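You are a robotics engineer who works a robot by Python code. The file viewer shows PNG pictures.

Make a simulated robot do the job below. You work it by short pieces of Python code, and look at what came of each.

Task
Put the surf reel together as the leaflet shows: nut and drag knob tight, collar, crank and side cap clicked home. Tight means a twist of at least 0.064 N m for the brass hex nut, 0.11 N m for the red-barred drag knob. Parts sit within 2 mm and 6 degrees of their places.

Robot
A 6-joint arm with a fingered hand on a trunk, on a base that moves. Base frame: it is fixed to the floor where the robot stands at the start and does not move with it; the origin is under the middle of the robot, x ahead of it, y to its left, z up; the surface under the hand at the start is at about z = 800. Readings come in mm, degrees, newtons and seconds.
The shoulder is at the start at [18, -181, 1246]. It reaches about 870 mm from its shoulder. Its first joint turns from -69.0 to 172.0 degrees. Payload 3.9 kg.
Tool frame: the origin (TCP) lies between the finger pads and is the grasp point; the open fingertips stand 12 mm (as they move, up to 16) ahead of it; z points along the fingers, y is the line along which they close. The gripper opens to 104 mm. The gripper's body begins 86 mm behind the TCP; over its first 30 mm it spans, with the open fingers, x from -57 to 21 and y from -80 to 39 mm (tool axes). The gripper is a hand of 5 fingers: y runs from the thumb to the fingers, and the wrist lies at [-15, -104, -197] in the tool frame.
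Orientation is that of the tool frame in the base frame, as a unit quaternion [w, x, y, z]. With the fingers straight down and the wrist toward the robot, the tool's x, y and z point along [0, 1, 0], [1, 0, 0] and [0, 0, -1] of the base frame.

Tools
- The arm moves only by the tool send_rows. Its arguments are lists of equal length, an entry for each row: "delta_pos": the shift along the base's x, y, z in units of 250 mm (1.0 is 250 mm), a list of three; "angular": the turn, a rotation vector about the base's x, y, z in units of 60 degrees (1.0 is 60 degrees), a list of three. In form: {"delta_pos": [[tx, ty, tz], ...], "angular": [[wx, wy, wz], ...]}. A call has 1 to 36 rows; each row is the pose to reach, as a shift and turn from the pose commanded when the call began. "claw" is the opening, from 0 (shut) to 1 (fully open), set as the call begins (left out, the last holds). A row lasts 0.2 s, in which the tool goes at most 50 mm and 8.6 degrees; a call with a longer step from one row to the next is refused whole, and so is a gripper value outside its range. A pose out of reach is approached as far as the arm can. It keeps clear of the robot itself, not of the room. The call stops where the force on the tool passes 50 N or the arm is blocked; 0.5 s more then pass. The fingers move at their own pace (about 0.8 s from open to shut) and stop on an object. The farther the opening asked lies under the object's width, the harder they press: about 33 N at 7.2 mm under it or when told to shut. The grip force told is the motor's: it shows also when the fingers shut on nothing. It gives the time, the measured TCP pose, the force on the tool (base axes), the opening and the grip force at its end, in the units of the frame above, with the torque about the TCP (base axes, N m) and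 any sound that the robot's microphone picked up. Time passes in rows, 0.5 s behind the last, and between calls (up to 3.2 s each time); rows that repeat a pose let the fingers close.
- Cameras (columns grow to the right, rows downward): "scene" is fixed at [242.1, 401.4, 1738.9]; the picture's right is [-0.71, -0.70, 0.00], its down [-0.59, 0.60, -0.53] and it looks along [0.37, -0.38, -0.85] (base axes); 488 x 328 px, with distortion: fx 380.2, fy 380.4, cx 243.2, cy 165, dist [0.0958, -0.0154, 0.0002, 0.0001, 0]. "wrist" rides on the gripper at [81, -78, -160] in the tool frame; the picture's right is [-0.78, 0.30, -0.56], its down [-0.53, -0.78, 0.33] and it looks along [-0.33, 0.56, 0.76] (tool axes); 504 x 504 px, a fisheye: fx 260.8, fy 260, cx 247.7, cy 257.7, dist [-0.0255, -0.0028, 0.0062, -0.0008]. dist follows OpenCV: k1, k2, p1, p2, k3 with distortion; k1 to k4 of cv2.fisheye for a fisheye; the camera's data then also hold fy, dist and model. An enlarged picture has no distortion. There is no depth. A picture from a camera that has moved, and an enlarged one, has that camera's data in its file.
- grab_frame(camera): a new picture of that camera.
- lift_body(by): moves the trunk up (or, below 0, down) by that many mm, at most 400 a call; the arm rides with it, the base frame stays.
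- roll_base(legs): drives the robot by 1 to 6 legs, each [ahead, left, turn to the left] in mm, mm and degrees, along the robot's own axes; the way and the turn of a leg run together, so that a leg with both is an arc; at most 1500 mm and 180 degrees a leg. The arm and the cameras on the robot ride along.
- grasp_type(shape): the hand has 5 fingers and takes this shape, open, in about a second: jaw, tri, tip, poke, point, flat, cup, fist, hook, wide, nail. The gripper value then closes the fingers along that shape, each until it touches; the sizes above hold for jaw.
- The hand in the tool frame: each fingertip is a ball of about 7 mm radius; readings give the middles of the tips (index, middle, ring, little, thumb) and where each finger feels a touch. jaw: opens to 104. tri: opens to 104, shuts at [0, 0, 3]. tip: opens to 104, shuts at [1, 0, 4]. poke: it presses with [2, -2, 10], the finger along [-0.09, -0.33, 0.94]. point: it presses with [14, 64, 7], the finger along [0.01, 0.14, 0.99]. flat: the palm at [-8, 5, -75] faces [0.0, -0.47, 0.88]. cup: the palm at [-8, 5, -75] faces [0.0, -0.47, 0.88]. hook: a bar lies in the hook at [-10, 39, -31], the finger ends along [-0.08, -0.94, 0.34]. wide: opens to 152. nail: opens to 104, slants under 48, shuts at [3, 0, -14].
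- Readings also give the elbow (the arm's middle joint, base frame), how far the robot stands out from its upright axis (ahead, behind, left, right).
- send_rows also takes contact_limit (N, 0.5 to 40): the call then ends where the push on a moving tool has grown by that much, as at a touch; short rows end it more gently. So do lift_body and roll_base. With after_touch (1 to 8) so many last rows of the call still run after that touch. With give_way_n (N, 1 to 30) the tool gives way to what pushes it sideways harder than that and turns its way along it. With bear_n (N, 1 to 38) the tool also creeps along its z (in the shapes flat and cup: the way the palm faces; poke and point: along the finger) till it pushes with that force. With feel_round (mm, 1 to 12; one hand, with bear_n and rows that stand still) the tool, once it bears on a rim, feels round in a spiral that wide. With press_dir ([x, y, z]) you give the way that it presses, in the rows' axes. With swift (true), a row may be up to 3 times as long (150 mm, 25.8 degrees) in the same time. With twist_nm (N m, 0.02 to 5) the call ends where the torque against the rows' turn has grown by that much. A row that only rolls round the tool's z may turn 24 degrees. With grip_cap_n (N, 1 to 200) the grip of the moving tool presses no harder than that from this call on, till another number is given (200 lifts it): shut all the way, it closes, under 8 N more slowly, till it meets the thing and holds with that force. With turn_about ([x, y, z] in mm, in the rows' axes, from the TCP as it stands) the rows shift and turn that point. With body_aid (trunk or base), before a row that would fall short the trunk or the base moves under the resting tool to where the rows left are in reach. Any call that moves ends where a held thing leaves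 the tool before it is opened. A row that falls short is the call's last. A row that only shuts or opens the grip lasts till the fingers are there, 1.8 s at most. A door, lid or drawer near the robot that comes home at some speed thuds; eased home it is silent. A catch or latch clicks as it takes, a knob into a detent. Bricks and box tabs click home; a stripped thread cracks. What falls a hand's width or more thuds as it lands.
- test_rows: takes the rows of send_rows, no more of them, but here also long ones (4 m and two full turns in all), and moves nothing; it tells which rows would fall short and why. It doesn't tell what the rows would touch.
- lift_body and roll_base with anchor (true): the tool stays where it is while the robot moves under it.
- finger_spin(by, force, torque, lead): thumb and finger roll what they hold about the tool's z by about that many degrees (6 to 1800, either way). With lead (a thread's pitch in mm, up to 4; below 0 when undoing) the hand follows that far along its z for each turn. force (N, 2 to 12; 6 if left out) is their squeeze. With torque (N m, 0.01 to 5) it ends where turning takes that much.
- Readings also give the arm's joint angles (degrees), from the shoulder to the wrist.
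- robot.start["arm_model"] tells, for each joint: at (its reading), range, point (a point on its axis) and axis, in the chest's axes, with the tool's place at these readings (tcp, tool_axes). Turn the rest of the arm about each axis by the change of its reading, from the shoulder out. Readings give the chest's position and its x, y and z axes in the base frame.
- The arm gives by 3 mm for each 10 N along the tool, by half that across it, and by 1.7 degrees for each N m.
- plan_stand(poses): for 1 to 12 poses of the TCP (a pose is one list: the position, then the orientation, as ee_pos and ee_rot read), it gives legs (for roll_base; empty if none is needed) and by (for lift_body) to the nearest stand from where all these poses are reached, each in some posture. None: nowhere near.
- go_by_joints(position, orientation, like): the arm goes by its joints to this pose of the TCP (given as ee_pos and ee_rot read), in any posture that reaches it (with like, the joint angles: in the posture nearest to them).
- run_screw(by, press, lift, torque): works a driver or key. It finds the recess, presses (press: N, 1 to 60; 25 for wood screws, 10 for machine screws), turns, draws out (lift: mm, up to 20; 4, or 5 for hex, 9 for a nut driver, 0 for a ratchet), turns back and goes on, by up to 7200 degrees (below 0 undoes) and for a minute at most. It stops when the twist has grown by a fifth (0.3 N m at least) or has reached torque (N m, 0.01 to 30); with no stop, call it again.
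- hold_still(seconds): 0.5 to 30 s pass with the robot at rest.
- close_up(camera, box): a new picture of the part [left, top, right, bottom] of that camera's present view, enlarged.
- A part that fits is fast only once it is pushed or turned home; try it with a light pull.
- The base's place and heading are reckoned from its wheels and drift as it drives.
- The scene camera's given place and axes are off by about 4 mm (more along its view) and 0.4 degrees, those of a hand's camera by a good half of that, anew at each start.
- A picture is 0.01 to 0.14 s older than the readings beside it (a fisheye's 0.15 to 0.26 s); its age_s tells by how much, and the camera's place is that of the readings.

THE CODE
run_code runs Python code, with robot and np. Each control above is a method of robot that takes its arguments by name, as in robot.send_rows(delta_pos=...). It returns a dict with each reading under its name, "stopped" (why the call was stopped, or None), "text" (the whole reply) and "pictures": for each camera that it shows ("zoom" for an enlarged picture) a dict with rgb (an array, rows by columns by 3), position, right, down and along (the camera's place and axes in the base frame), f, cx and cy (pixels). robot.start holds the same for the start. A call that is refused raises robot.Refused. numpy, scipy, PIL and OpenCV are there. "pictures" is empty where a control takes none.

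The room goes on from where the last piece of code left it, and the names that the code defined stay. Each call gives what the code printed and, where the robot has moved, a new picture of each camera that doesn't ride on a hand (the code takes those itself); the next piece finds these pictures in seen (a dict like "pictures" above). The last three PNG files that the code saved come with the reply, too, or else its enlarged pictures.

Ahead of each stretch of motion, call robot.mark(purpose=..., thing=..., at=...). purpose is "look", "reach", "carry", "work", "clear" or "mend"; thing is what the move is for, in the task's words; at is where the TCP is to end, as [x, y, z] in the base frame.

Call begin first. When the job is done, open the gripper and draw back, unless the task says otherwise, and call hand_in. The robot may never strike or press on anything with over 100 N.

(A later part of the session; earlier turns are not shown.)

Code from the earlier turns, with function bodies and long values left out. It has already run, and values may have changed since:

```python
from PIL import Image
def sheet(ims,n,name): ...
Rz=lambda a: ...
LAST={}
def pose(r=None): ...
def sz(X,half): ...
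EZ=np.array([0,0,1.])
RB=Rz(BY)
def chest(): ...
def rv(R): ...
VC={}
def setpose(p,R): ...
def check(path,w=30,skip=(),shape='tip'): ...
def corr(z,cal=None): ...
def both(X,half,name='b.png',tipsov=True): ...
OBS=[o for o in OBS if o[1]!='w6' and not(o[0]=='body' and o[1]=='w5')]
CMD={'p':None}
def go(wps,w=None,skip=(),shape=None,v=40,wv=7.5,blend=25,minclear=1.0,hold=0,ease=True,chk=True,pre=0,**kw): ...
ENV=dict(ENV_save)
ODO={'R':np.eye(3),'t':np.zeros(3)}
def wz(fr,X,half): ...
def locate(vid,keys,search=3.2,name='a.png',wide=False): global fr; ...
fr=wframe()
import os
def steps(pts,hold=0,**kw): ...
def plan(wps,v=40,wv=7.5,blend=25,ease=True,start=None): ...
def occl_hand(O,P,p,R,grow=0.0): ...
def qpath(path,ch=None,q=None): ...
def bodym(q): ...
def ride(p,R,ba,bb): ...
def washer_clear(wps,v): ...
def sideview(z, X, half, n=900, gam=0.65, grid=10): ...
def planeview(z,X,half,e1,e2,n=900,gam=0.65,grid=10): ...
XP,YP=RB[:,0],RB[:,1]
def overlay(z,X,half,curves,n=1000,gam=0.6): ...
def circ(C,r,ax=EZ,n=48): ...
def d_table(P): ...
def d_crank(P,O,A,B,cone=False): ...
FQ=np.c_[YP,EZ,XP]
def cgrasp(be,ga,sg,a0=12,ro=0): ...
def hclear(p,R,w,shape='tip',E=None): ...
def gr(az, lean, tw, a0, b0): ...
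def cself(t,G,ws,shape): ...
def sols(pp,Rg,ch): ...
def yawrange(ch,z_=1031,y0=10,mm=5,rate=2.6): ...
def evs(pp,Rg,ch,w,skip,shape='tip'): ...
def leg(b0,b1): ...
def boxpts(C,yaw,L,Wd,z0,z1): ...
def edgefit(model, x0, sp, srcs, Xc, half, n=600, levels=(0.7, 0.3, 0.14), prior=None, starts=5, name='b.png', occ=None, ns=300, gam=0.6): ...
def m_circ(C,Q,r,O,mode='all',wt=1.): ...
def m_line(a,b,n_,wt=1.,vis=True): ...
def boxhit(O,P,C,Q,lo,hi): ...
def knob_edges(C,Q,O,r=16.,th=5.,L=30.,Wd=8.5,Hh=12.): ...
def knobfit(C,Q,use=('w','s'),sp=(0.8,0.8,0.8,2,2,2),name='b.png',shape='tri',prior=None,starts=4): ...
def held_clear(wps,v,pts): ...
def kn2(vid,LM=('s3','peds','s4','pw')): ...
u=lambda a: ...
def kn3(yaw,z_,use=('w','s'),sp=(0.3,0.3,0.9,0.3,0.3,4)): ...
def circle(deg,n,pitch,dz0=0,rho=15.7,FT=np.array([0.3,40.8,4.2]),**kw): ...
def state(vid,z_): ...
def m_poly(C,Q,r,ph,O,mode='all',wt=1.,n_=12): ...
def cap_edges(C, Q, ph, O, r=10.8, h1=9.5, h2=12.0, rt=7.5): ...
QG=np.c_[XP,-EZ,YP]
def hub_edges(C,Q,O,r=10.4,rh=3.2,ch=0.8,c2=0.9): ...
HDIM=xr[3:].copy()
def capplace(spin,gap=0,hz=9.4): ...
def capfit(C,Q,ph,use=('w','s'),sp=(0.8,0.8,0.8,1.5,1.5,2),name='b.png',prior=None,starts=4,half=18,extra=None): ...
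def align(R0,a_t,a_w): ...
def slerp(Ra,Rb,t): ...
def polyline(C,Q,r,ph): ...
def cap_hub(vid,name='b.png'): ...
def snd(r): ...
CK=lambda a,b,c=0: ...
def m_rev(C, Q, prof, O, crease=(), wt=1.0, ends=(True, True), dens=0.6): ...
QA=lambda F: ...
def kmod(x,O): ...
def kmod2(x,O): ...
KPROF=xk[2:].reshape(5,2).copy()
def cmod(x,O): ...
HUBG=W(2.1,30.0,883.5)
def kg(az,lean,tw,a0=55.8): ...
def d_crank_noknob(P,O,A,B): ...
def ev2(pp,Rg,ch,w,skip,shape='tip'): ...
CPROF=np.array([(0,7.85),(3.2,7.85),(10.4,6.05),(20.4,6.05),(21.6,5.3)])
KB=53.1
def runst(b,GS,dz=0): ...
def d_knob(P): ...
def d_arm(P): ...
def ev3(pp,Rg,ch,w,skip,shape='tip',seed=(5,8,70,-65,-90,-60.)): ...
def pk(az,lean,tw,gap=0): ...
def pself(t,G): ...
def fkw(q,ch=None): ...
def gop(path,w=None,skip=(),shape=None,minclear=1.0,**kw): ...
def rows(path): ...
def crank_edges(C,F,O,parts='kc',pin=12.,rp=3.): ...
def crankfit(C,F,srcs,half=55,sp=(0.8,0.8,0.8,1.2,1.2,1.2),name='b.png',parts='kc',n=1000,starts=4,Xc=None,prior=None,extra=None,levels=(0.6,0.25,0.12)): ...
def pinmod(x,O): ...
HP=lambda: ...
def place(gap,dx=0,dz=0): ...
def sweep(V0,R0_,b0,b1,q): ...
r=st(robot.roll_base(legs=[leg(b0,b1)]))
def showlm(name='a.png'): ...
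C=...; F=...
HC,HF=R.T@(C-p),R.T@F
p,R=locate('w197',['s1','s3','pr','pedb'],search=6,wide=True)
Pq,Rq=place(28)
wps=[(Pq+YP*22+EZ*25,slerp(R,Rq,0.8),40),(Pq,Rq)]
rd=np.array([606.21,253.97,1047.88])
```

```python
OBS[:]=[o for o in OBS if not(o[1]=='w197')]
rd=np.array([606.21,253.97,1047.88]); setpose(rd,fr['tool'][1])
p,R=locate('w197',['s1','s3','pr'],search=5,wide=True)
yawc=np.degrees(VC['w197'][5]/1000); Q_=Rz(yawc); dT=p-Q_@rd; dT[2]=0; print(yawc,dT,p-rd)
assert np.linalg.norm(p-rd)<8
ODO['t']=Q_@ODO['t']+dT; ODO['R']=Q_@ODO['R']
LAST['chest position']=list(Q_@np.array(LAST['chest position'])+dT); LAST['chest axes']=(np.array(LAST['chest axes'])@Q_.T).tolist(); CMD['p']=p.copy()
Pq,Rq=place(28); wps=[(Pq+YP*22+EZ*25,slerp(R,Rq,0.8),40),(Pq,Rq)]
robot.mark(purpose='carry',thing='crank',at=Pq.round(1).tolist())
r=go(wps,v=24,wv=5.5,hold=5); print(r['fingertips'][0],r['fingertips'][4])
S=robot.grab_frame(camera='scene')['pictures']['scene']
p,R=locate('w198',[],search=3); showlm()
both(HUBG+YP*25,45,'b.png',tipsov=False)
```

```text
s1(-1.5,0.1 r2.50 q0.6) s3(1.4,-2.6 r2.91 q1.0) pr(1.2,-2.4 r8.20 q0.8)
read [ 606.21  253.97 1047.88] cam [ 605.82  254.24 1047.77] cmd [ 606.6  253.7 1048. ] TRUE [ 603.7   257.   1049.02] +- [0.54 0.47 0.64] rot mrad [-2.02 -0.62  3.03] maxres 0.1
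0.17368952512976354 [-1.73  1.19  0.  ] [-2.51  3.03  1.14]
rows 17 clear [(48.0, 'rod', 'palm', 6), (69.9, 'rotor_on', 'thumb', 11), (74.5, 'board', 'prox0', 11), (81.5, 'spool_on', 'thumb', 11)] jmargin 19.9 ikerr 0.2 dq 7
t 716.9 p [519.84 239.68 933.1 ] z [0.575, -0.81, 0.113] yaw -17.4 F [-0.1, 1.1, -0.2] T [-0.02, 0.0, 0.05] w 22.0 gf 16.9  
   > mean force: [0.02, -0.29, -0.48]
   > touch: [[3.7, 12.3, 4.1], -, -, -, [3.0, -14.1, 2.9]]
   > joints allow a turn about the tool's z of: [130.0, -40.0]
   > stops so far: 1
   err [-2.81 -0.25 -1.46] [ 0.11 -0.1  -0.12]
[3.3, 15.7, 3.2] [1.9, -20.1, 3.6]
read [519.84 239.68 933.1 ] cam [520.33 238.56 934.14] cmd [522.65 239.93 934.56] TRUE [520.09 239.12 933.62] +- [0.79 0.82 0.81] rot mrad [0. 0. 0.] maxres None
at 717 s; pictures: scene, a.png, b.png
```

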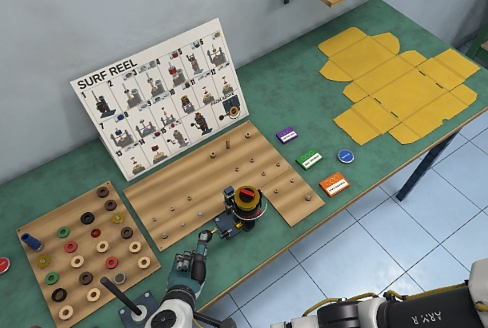

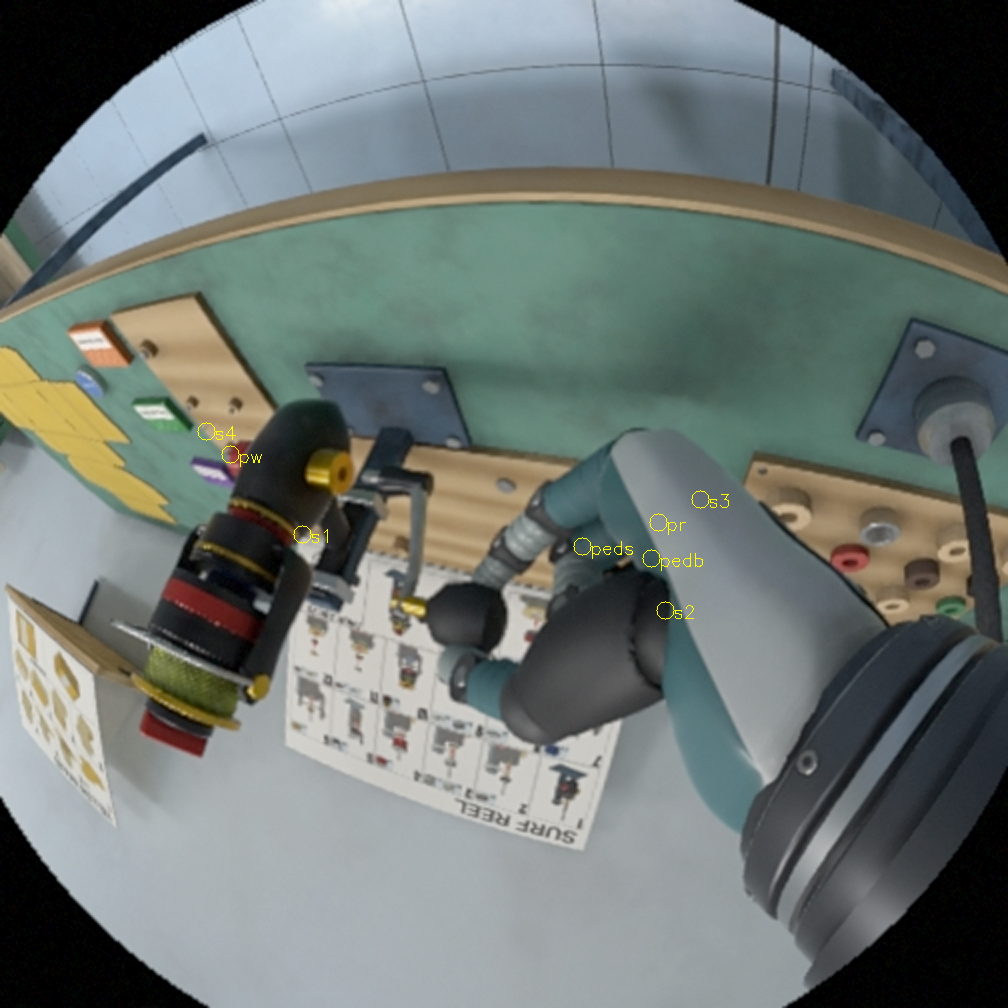

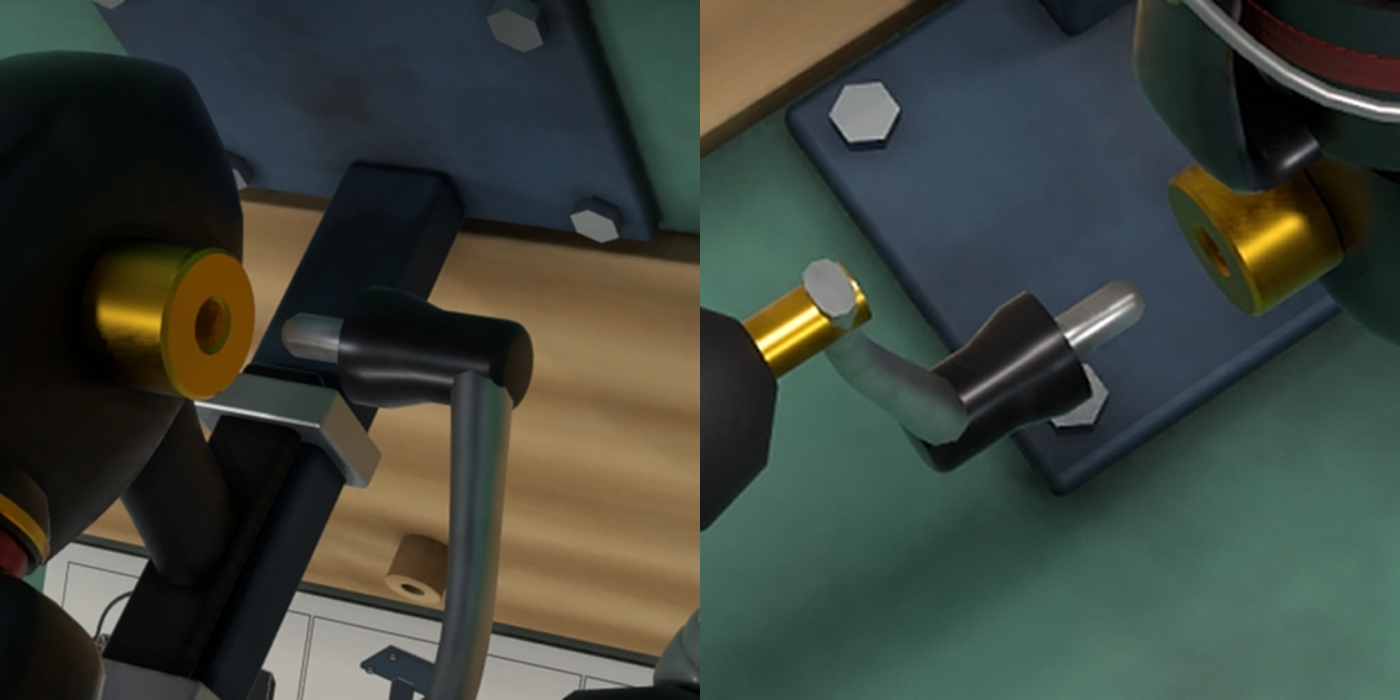

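```python
print(QG)
PPROF=[(-12.1,1.9),(-10.9,2.97),(-4,2.97)]
def crank_edges(C,F,O,parts='kcp'):
    Q=QA(F); out=[]
    if 'k' in parts: out+=m_rev(C+F[:,1]*KB,Q,KPROF,O,crease=(3,),wt=0.7)
    if 'c' in parts:
        for e in m_rev(C,Q,CPROF,O):
            L=(e[0]-C)@F; e[3]=e[3]&~((L[:,1]>2)&(L[:,0]>12)); out.append(e)
    if 'p' in parts:
        for e in m_rev(C,Q,PPROF,O,ends=(True,False),wt=1.):
            L=(e[0]-C)@F; e[3]=e[3]&(L[:,0]<-4.5); out.append(e)
    if 's' in parts: out+=m_rev(C+F[:,1]*KB,Q,[(33,4),(39,4)],O,ends=(False,False),wt=1.5)
    return out
def occ_crank(O,P,C,F):
    m=np.zeros(len(P),bool); D=O-P; D/=np.linalg.norm(D,axis=1)[:,None]
    for s_ in np.arange(0.5,90,1.):
        L=(P+D*s_-C)@F; rr=np.hypot(L[:,1],L[:,2])
        m|=((L[:,0]>0)&(L[:,0]<21.6)&(rr<np.interp(L[:,0],CPROF[:,0],CPROF[:,1])+0.6))|((L[:,0]>-12.5)&(L[:,0]<=0)&(rr<3.6))|(d_arm(L)<0.6)
    return m
def occ_rotor(O,P):
    m=np.zeros(len(P),bool); D=O-P; D/=np.linalg.norm(D,axis=1)[:,None]
    for s_ in np.arange(20,160,2.): m|=ENV['rotor_on'](P+D*s_)<0
    return m
SOFF=np.zeros(3)
def sz2(X,half):
    z=sz(X,half); z['position']=np.array(z['position'])+SOFF; return z
def reg_hub(src,C,F,sp=1.2,name='c.png'):
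    O=corr(src)['position']; d=(HUBG-O)/np.linalg.norm(HUBG-O); e1=np.cross(d,EZ); e1/=np.linalg.norm(e1); e2=np.cross(d,e1); p,R=pose()
    x=edgefit(lambda x,O:hub_edges(HUBG+e1*x[0]+e2*x[1],QG,O,*HDIM),[0,0],[sp,sp],[src],HUBG,18,name=name,starts=5,levels=(0.45,0.2,0.1),occ=lambda O,P:occ_crank(O,P,C,F)|occ_rotor(O,P)|occl_hand(O,P,p,R))
    return e1*x[0]+e2*x[1],np.array(Image.open(name))
def hubloc(vid,scene=False):
    global S,SOFF
    S=robot.grab_frame(camera='scene')['pictures']['scene']; p,R=locate(vid,[]); C,F=p+R@HC,R@HF
    dw,im=reg_hub(wz(fr,HUBG,24),C,F); VC[vid][:3]-=dw; p=p-dw; setpose(p,R); ims=[im]
    if scene: ds,im=reg_hub(sz2(HUBG,24),C,F,0.6); SOFF=SOFF-ds; ims.append(im)
    sheet(ims,2,'a.png'); os.remove('c.png'); print('hand',p.round(2),'dw',dw.round(2),'SOFF',SOFF.round(2)); return p,R
def crank_hub(sp=(0.8,0.8,0.8,1.5,1.5,1.5),parts='kcps',extra=None,CF=None):
    global HC,HF
    p,R=pose(); C,F=CF or (p+R@HC,R@HF); Xc=C+F@np.array([26,26,0]); 
    C,F=crankfit(C,F,[wz(fr,Xc,60),sz2(Xc,60)],half=56,sp=sp,parts=parts,n=1000,Xc=Xc,starts=5,levels=(0.8,0.3,0.13),extra=lambda O,P:occ_rotor(O,P)|(((P-HUBG)@YP)<0.8)|(extra(O,P) if extra else False))
    HC,HF=R.T@(C-p),R.T@F; print('pin tip (x,y,z)',(RB.T@(C-12*F[:,0]-HUBG)).round(2),'cone base',(RB.T@(C-HUBG)).round(2),'rot abc',np.degrees(rv(FQ.T@F)).round(2)); return C,F
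p,R=hubloc('w198',True); C,F=crank_hub(sp=(1,1,1,3,3,3))
```

```text
[[ 0.98 -0.    0.18]
 [-0.18 -0.    0.98]
 [ 0.   -1.    0.  ]]
read [520.09 239.12 933.62] cam [520.33 238.56 934.14] cmd [522.65 239.93 934.56] TRUE [520.21 238.84 933.88] +- [0.78 0.79 0.79] rot mrad [0. 0. 0.] maxres None
edgefit [0.24 0.54] score 117.2
edgefit [-0.15  0.36] score 79.8
hand [520.53 238.84 934.38] dw [-0.32  0.   -0.5 ] SOFF [ 0.14 -0.33  0.14]
edgefit [ 4.15 -3.55 -2.46  1.02 -0.44 -1.11] score 311.4
crank base [512.01 173.17 881.73] a [ 0.19  0.98 -0.01] b [0.02 0.01 1.  ] | knob in hand [2.69 1.25 9.19]
pin tip (x,y,z) [ 1.32 11.   -1.58] cone base [ 1.43 22.99 -1.77] rot abc [ 0.95 -0.53 -0.88]
at 717 s; pictures: a.png, b.png
```

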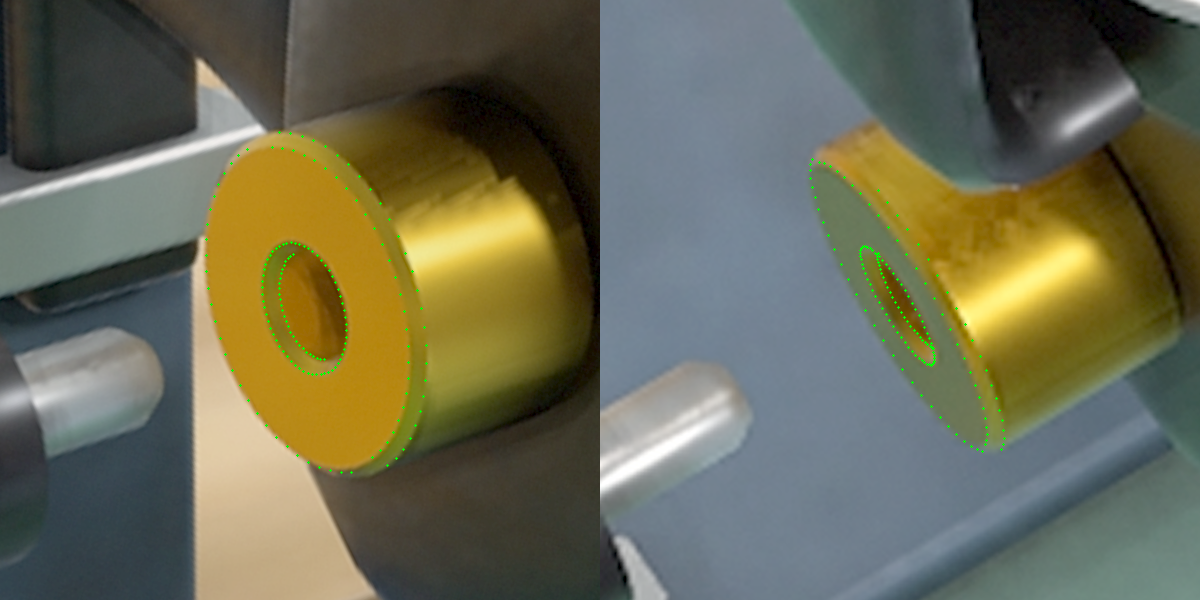

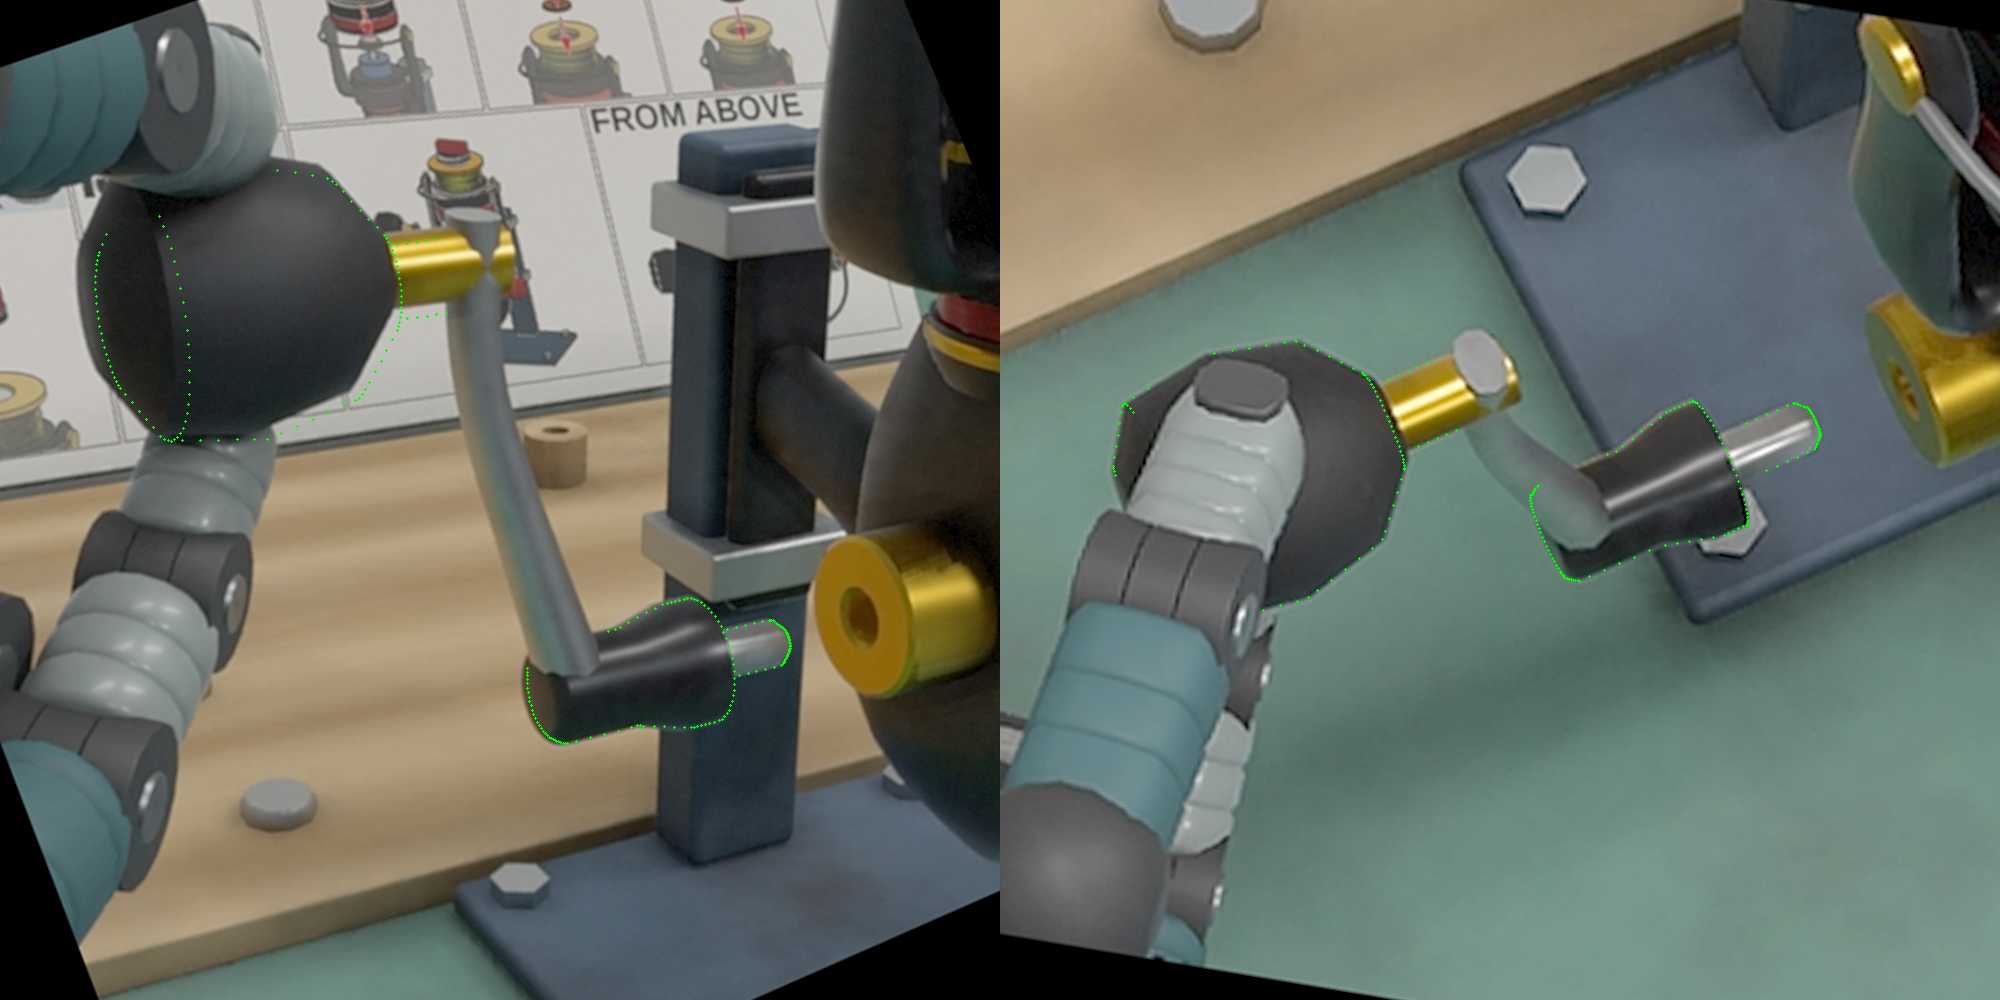

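```python
def along_fix(vid,s_):
    p,R=pose(); O=corr(fr)['position']; d=(HUBG-O)/np.linalg.norm(HUBG-O); VC[vid][:3]+=d*s_; setpose(p+d*s_,R); return d
C0_,F0_=C.copy(),F.copy()
d=along_fix('w198',5.8); print(d,pose()[0]); p,R=pose()
C,F=crank_hub(sp=(0.6,0.6,0.6,1.5,1.5,1.5),CF=(C0_,F0_))
Xc=C+F@np.array([26,26,0]); C2,F2=crankfit(C,F,[wz(fr,Xc,60)],half=56,sp=(0.6,0.6,0.6,1.5,1.5,1.5),parts='kcps',Xc=Xc,name='c.png'); print(RB.T@(C2-C),np.degrees(rv(FQ.T@F2)))
```

```text
[ 0.61 -0.69 -0.4 ] [524.06 234.86 932.06]
edgefit [-0.35 -0.32  0.36  0.    0.11  0.2 ] score 392.9
crank base [511.8  173.02 881.88] a [ 0.19  0.98 -0.01] b [0.02 0.01 1.  ] | knob in hand [ 3.44 -2.08  4.29]
pin tip (x,y,z) [ 1.16 10.8  -1.47] cone base [ 1.25 22.8  -1.62] rot abc [ 0.95 -0.42 -0.67]
edgefit [ 0.4  -0.24 -0.27  0.09  0.16 -0.15] score 229.4
crank base [512.25 172.63 881.76] a [ 0.18  0.98 -0.01] b [0.02 0.01 1.  ] | knob in hand [ 3.28 -1.74  4.68]
[ 0.52 -0.31 -0.12] [ 1.04 -0.26 -0.83]
at 717 s; pictures: b.png, c.png
```

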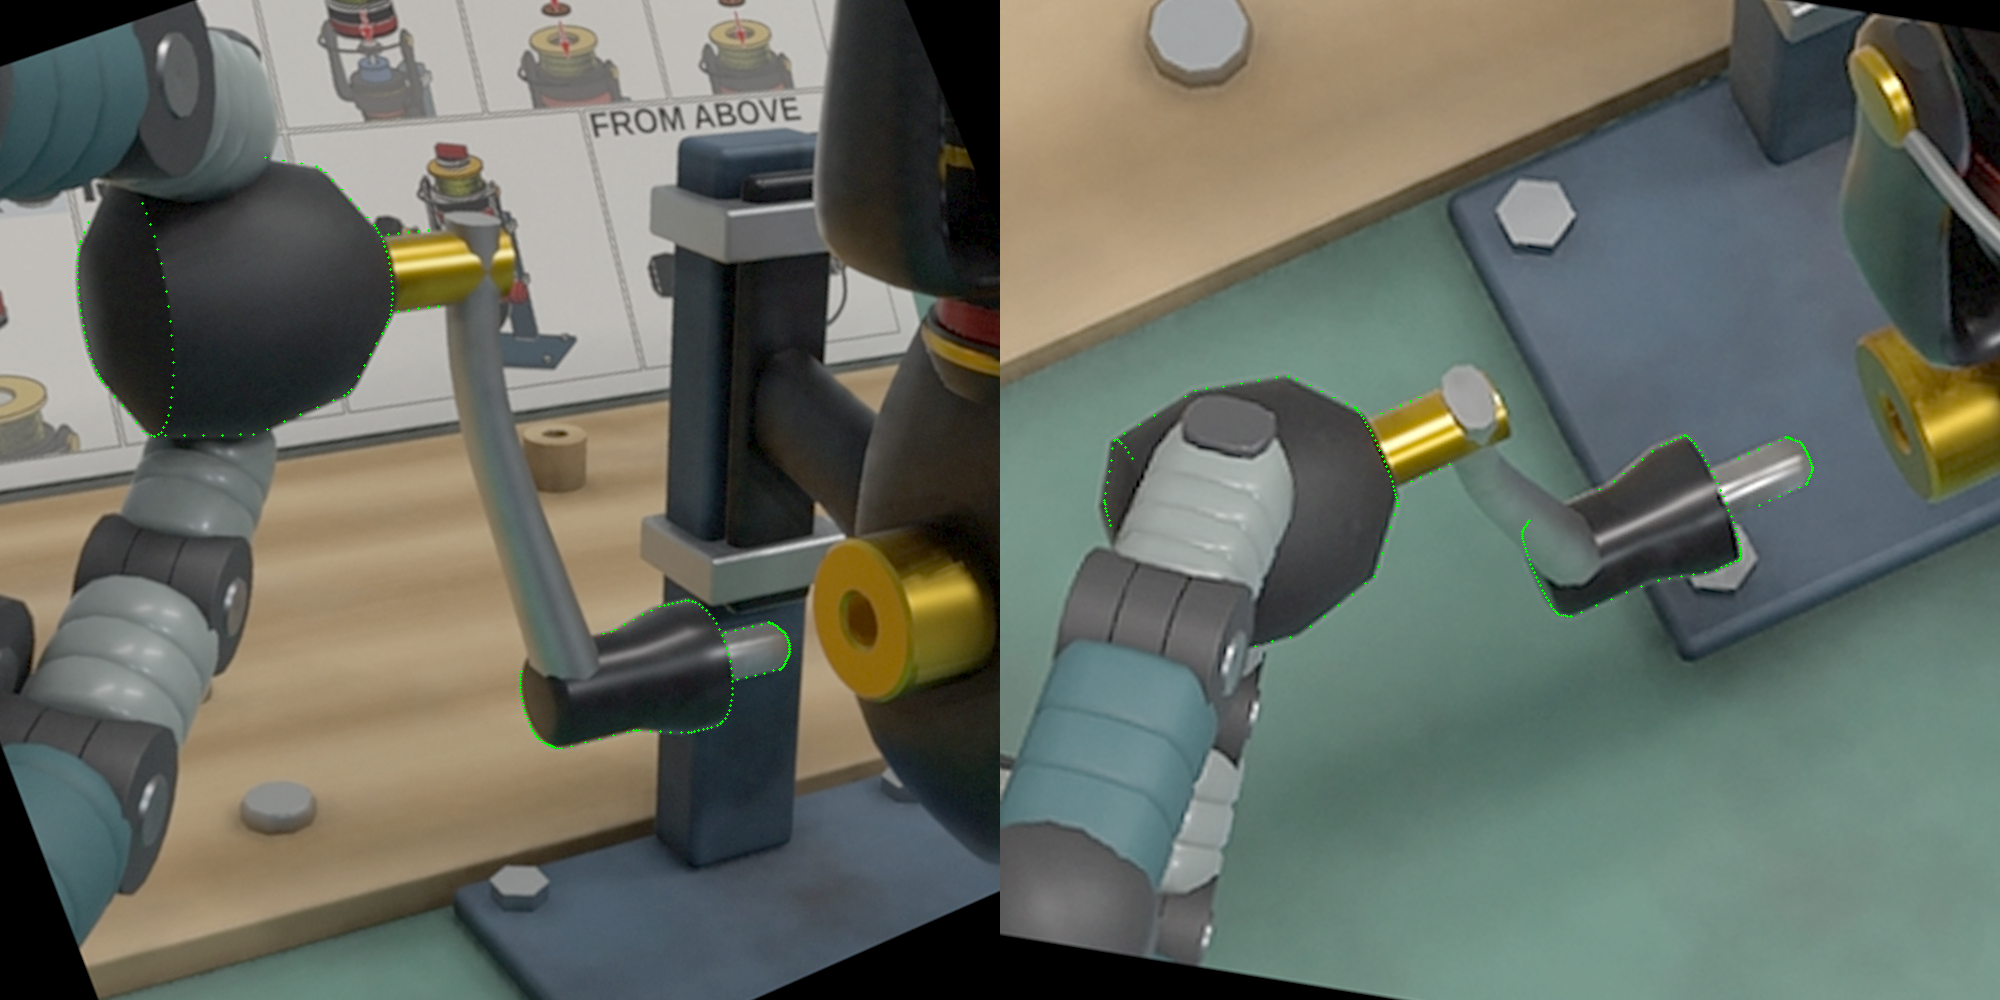

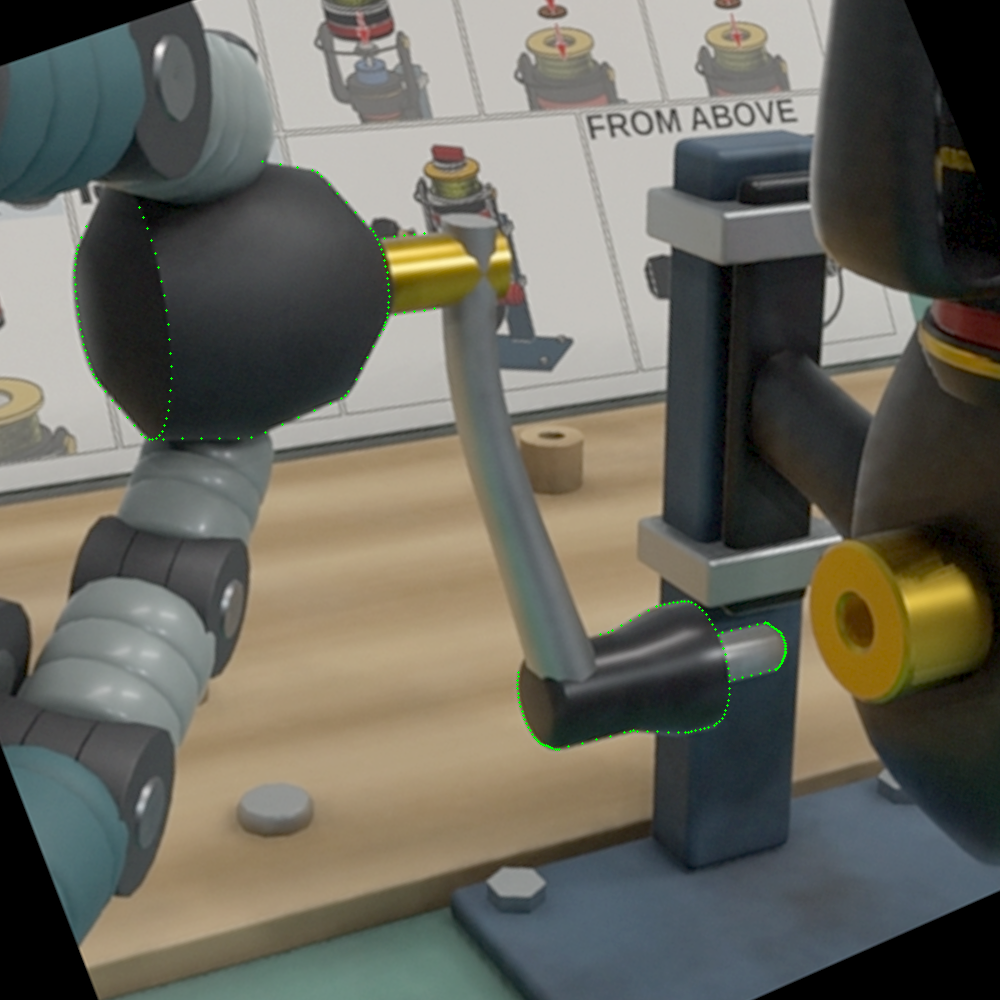

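```python
p,R=pose(); off=p-np.array([520.09,239.12,933.62]); ODO['t']=ODO['t']+off; LAST['chest position']=list(np.array(LAST['chest position'])+off); CMD['p']=p.copy()
Pq,Rq=place(14.5); print(Pq-p,np.degrees(rv(Rq@R.T)))
robot.mark(purpose='carry',thing='crank',at=Pq.round(1).tolist())
r=go([(Pq,Rq)],v=4,hold=5,skip=('hubs',),contact_limit=3); print(r['fingertips'][0],r['fingertips'][4])
def measure(vid,**kw):
    global HC,HF
    HC0,HF0=HC.copy(),HF.copy(); K0=HC0+HF0@[57,KB,0]
    p,R=hubloc(vid); C,F=crank_hub(**kw); O=corr(fr)['position']; d=(HUBG-O)/np.linalg.norm(HUBG-O); s_=(R@(HC+HF@[57,KB,0]-K0))@d
    print('along',round(s_,2))
    if abs(s_)>0.7: along_fix(vid,s_); C,F=crank_hub(CF=(C,F),**dict(kw,sp=(0.5,0.5,0.5,1,1,1)))
    return C,F
C,F=measure('w199')
```

```text
[-4.11 -8.29  2.36] [ 0.49 -1.06  0.42]
rows 8 clear [(56.0, 'rotor_on', 'thumb', 2), (66.1, 'rod', 'wrist', 0), (67.6, 'spool_on', 'thumb', 2), (72.5, 'board', 'prox0', 0)] jmargin 21.9 ikerr 0.0 dq 1
t 718.7 p [522.24 228.21 935.34] z [0.58, -0.806, 0.118] yaw -12.8 F [0.4, 0.0, 0.0] T [-0.01, 0.01, -0.01] w 22.0 gf 17.4  
   > mean force: [-0.03, -0.04, -0.35]
   > touch: [[2.5, 13.2, 3.3], -, -, -, [3.1, -15.4, 2.7]]
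   > joints allow a turn about the tool's z of: [140.0, -40.0]
   > stops so far: 1
   err [2.29 1.64 0.92] [-0.23  0.11  0.06]
[3.3, 15.7, 3.2] [1.9, -20.1, 3.6]
read [522.24 228.21 935.34] cam [522.23 229.18 934.97] cmd [519.95 226.57 934.42] TRUE [522.23 228.69 935.16] +- [0.78 0.81 0.78] rot mrad [0. 0. 0.] maxres None
edgefit [-0.51 -0.28] score 102.5
hand [521.78 228.42 934.9 ] dw [0.45 0.27 0.26] SOFF [ 0.14 -0.33  0.14]
edgefit [ 0.01  0.02 -0.11  0.27  0.32  0.03] score 359.4
crank base [510.97 166.86 883.97] a [ 0.17  0.98 -0.  ] b [0.01 0.   1.  ] | knob in hand [ 3.43 -1.96  4.27]
pin tip (x,y,z) [1.64 4.6  0.49] cone base [ 1.55 16.6   0.47] rot abc [ 0.43  0.45 -0.09]
along 0.04
at 719 s; pictures: scene, a.png, b.png
```

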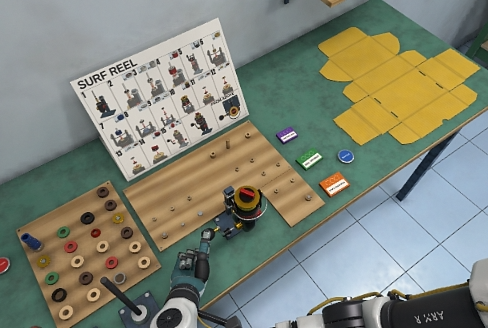

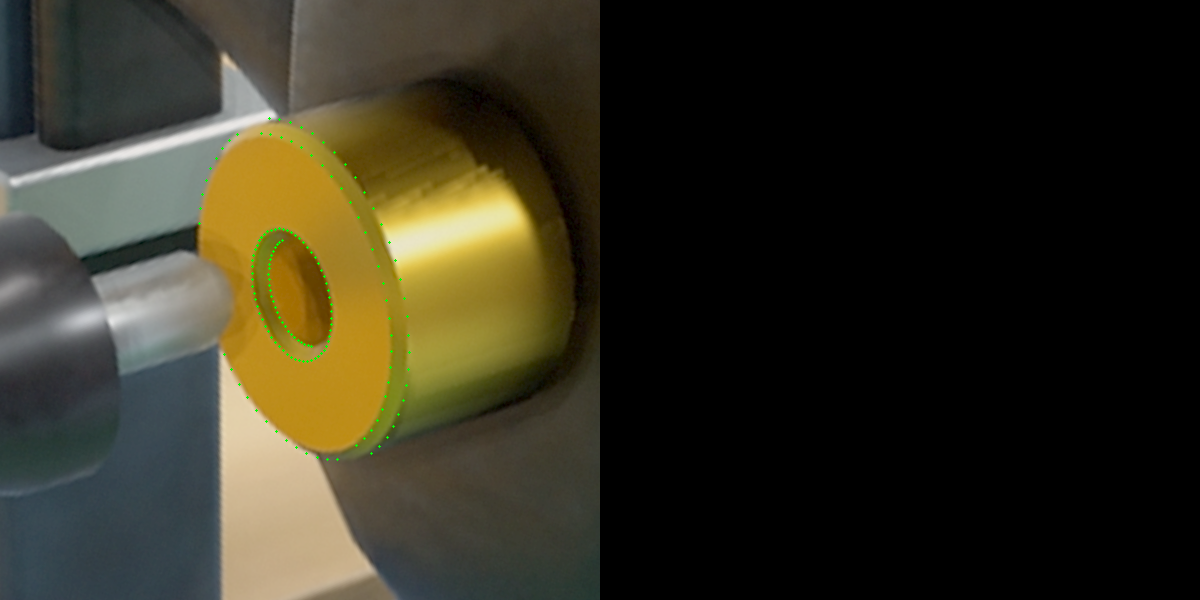

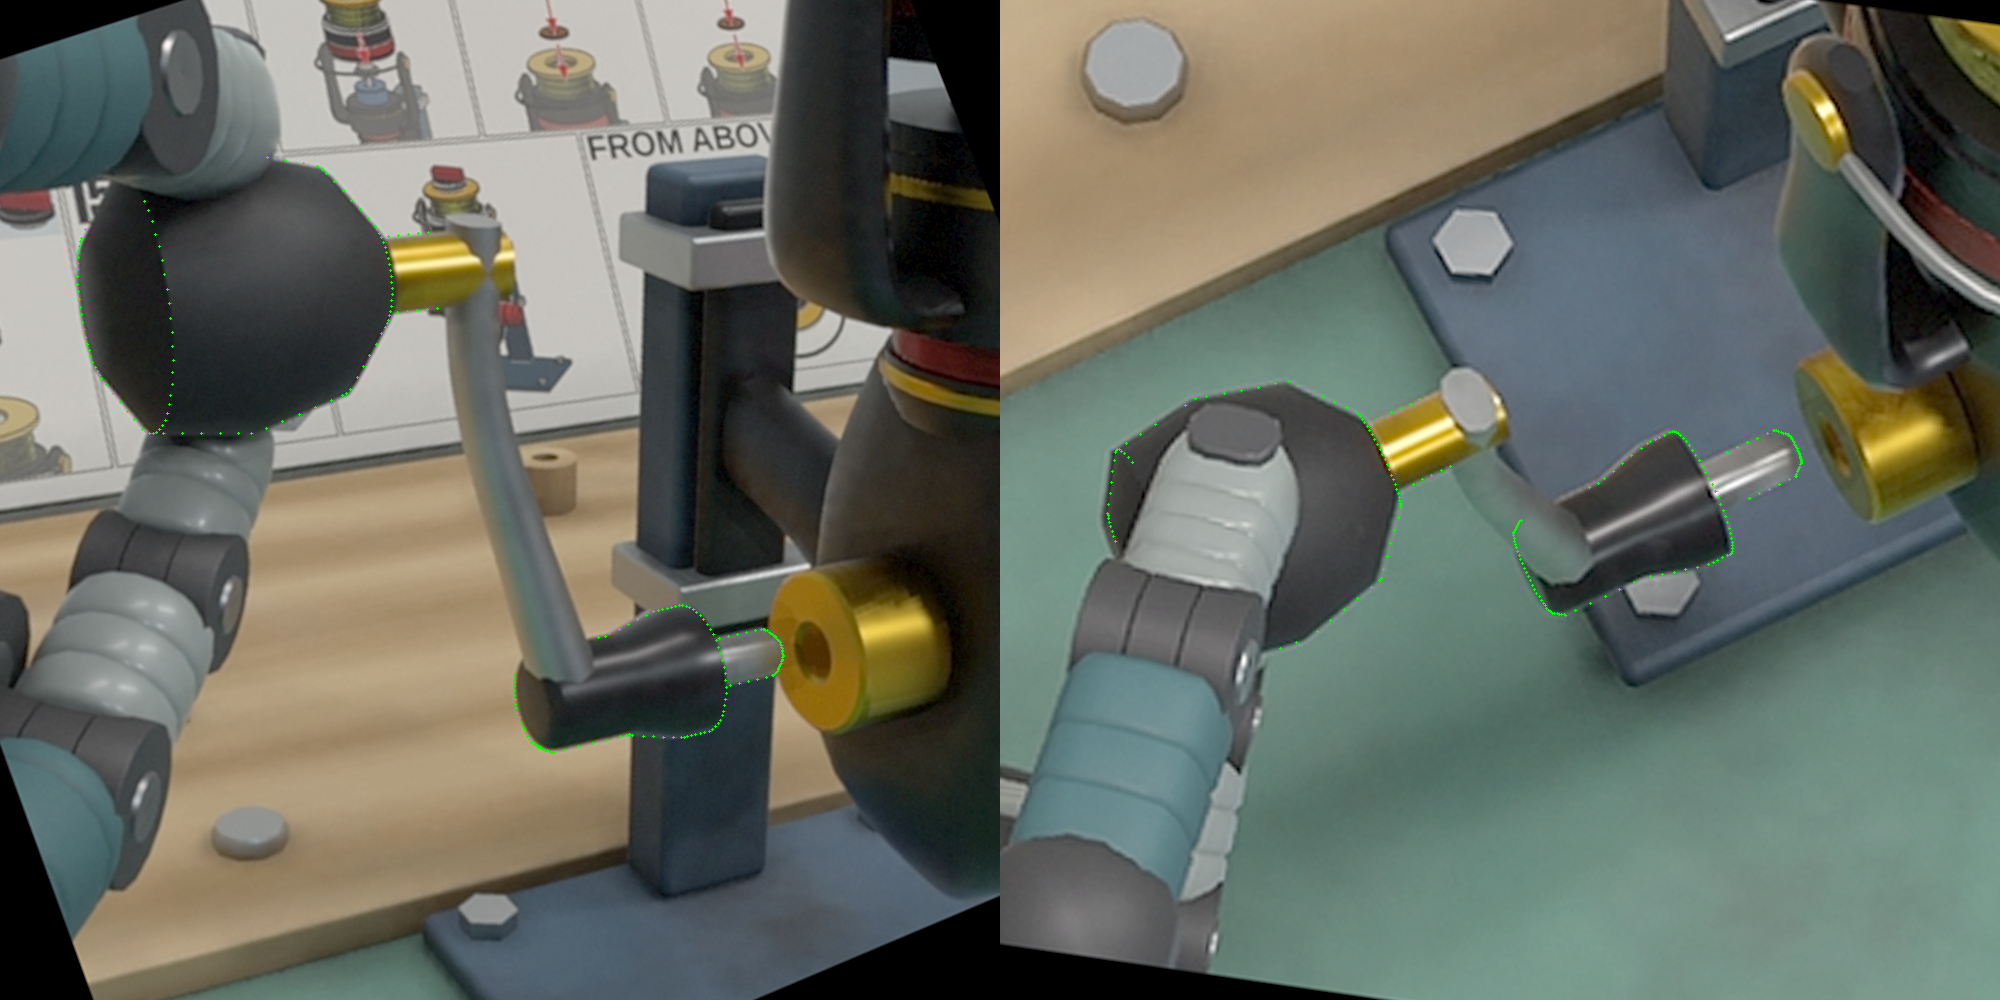

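```python
d=-XP*1.4-EZ*0.4
r=steps([d*0.6-YP*0.8,d-YP*2,d-YP*3.2],hold=5,contact_limit=2.5); print(r['fingertips'][0],r['fingertips'][4])
C,F=measure('w200')
```

```text
t 720.5 p [519.35 225.1  935.24] z [0.58, -0.806, 0.118] yaw -12.8 F [-0.1, 0.0, -0.2] T [-0.01, 0.01, -0.02] w 22.0 gf 17.2  
   > mean force: [-0.07, 0.06, -0.15]
   > touch: [[3.5, 12.9, 4.1], -, -, -, [3.1, -15.0, 3.1]]
   > joints allow a turn about the tool's z of: [140.0, -40.0]
   > stops so far: 1
[3.3, 15.7, 3.2] [1.9, -20.1, 3.6]
read [519.35 225.1  935.24] cam [519.91 225.8  935.32] cmd [518.   223.67 934.02] TRUE [519.63 225.45 935.28] +- [0.79 0.79 0.78] rot mrad [0. 0. 0.] maxres None
edgefit [-0.49 -0.23] score 69.0
hand [519.22 225.17 935.07] dw [0.41 0.28 0.21] SOFF [ 0.14 -0.33  0.14]
edgefit [-0.7   0.45  0.26 -0.12  0.03  0.04] score 328.9
crank base [507.85 164.04 884.39] a [ 0.17  0.98 -0.  ] b [0.01 0.   1.  ] | knob in hand [ 3.7  -2.34  3.54]
pin tip (x,y,z) [-0.92  1.26  0.91] cone base [-1.02 13.26  0.89] rot abc [ 0.3   0.47 -0.08]
along -0.84
edgefit [-0.05  0.14  0.12  0.32  0.24 -0.01] score 349.8
crank base [507.75 164.17 884.53] a [ 0.17  0.99 -0.  ] b [ 0.01 -0.    1.  ] | knob in hand [ 3.57 -2.03  4.13]
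pin tip (x,y,z) [-0.99  1.37  1.05] cone base [-1.14 13.37  1.03] rot abc [ 0.62  0.71 -0.1 ]
at 721 s; pictures: scene, a.png, b.png
```

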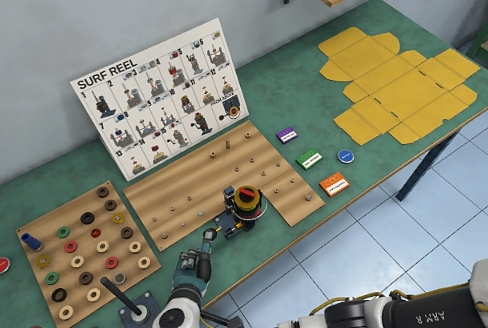

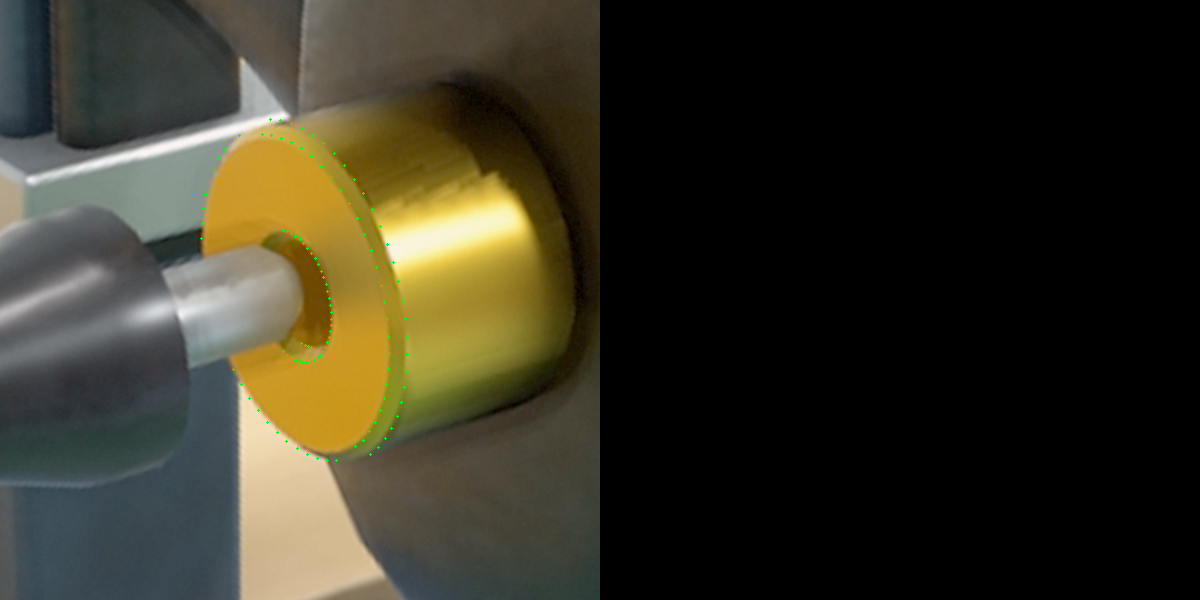

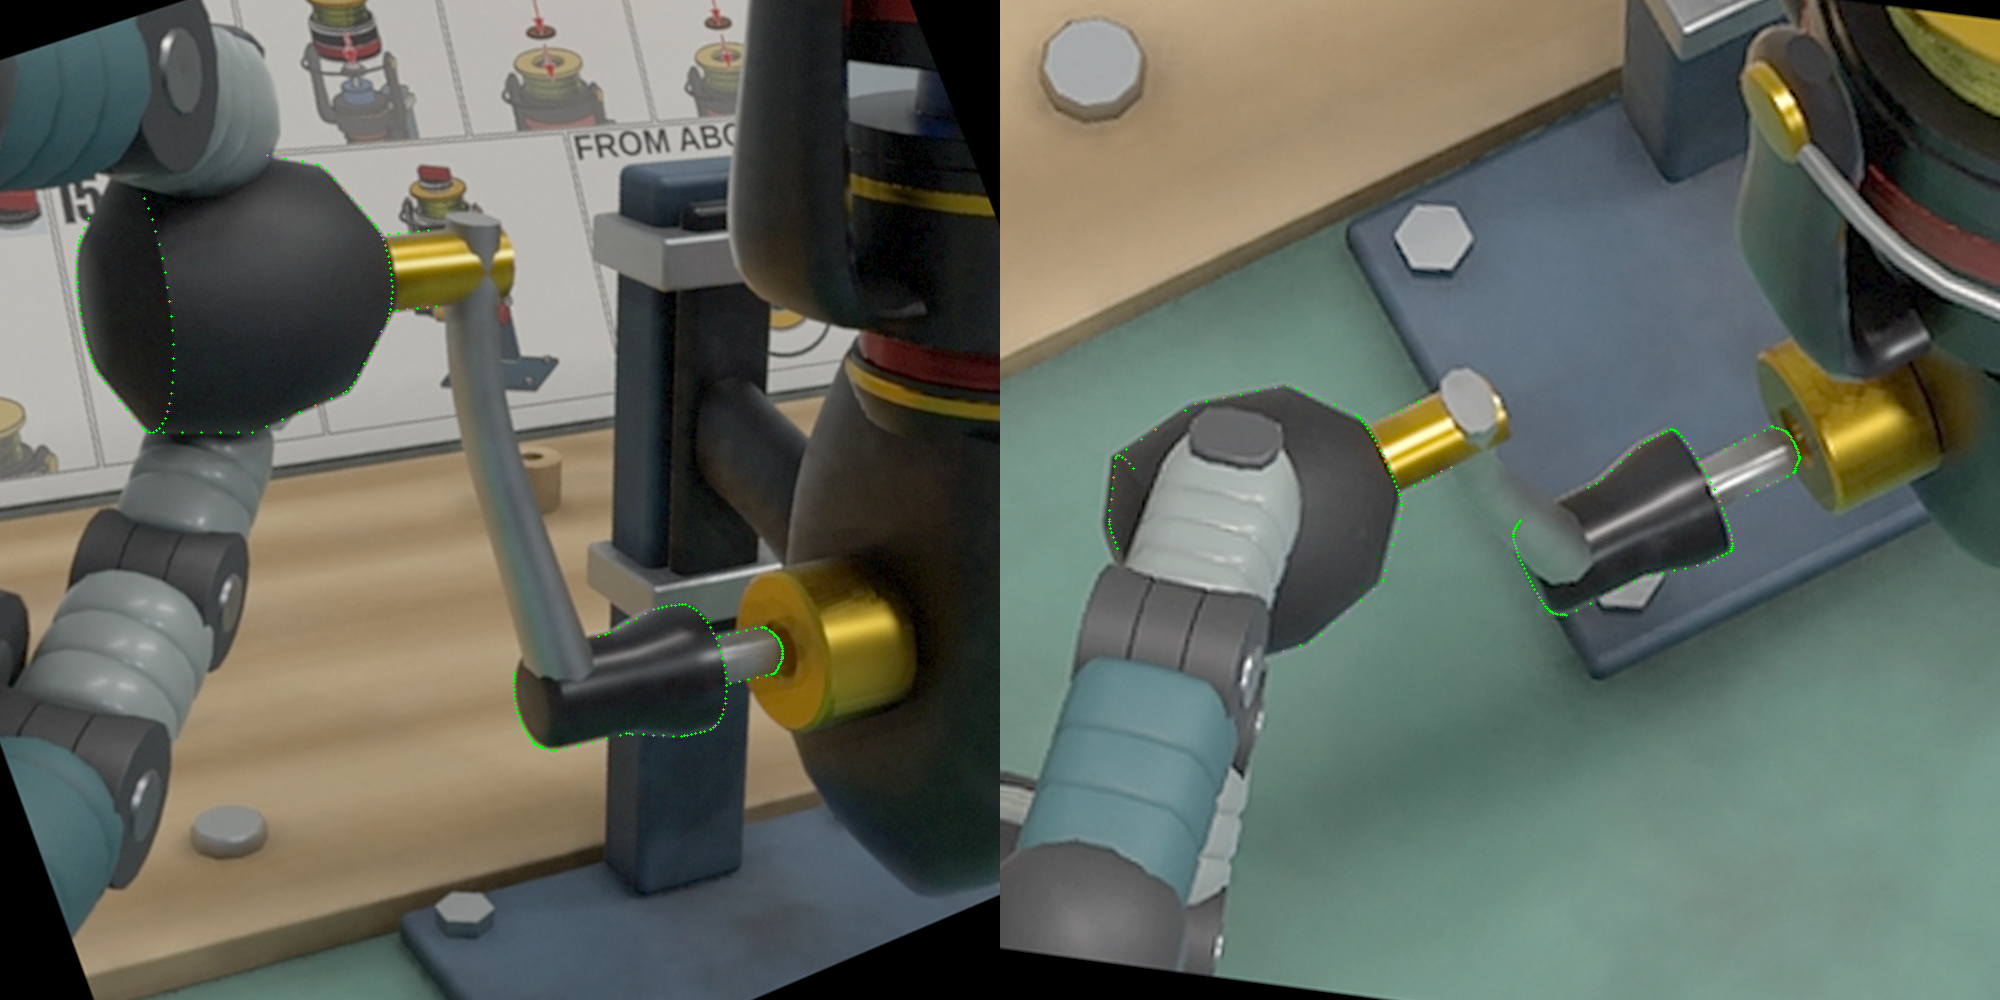

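```python
d=XP*0.7-EZ*0.75
robot.mark(purpose='carry',thing='crank',at=place(1.5)[0].round(1).tolist())
r=steps([d*0.7-YP*0.4]+[d-YP*k for k in (1.2,2.1,3.0,4.0,5.1,6.3,7.5,8.7)],hold=3,contact_limit=2.5); snd(r); print(r['fingertips'][0],r['fingertips'][4],RB.T@np.array(r.get('mean force',r['force'])))
HDIM=[10.42,3.35,0.74,0.74]
C,F=measure('w201')
```

```text
t 723.1 p [517.97 215.9  933.44] z [0.58, -0.806, 0.118] yaw -12.8 F [-0.3, -0.4, 0.3] T [0.01, 0.0, -0.01] w 22.0 gf 17.1  
   > mean force: [-0.24, 0.15, -0.11]
   > touch: [[3.2, 13.1, 3.9], -, -, -, [3.8, -15.2, 3.1]]
   > joints allow a turn about the tool's z of: [140.0, -50.0]
   > stops so far: 1
SOUND []
[3.3, 15.7, 3.2] [1.9, -20.1, 3.6] [-0.26  0.1  -0.11]
read [517.97 215.9  933.44] cam [517.79 216.79 933.94] cmd [517.15 214.98 933.27] TRUE [517.88 216.35 933.69] +- [0.78 0.8  0.79] rot mrad [0. 0. 0.] maxres None
edgefit [-0.33  0.09] score 58.7
hand [517.68 216.08 933.77] dw [ 0.2   0.26 -0.08] SOFF [ 0.14 -0.33  0.14]
edgefit [-0.38  0.15  0.16 -0.55  0.17  0.05] score 285.1
crank base [506.99 154.62 882.99] a [ 0.17  0.99 -0.  ] b [0. 0. 1.] | knob in hand [ 3.77 -2.26  3.81]
pin tip (x,y,z) [ 0.02 -8.16 -0.5 ] cone base [-0.16  3.84 -0.51] rot abc [ 0.13  0.88 -0.05]
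along -0.41
at 723 s; pictures: scene, a.png, b.png
```

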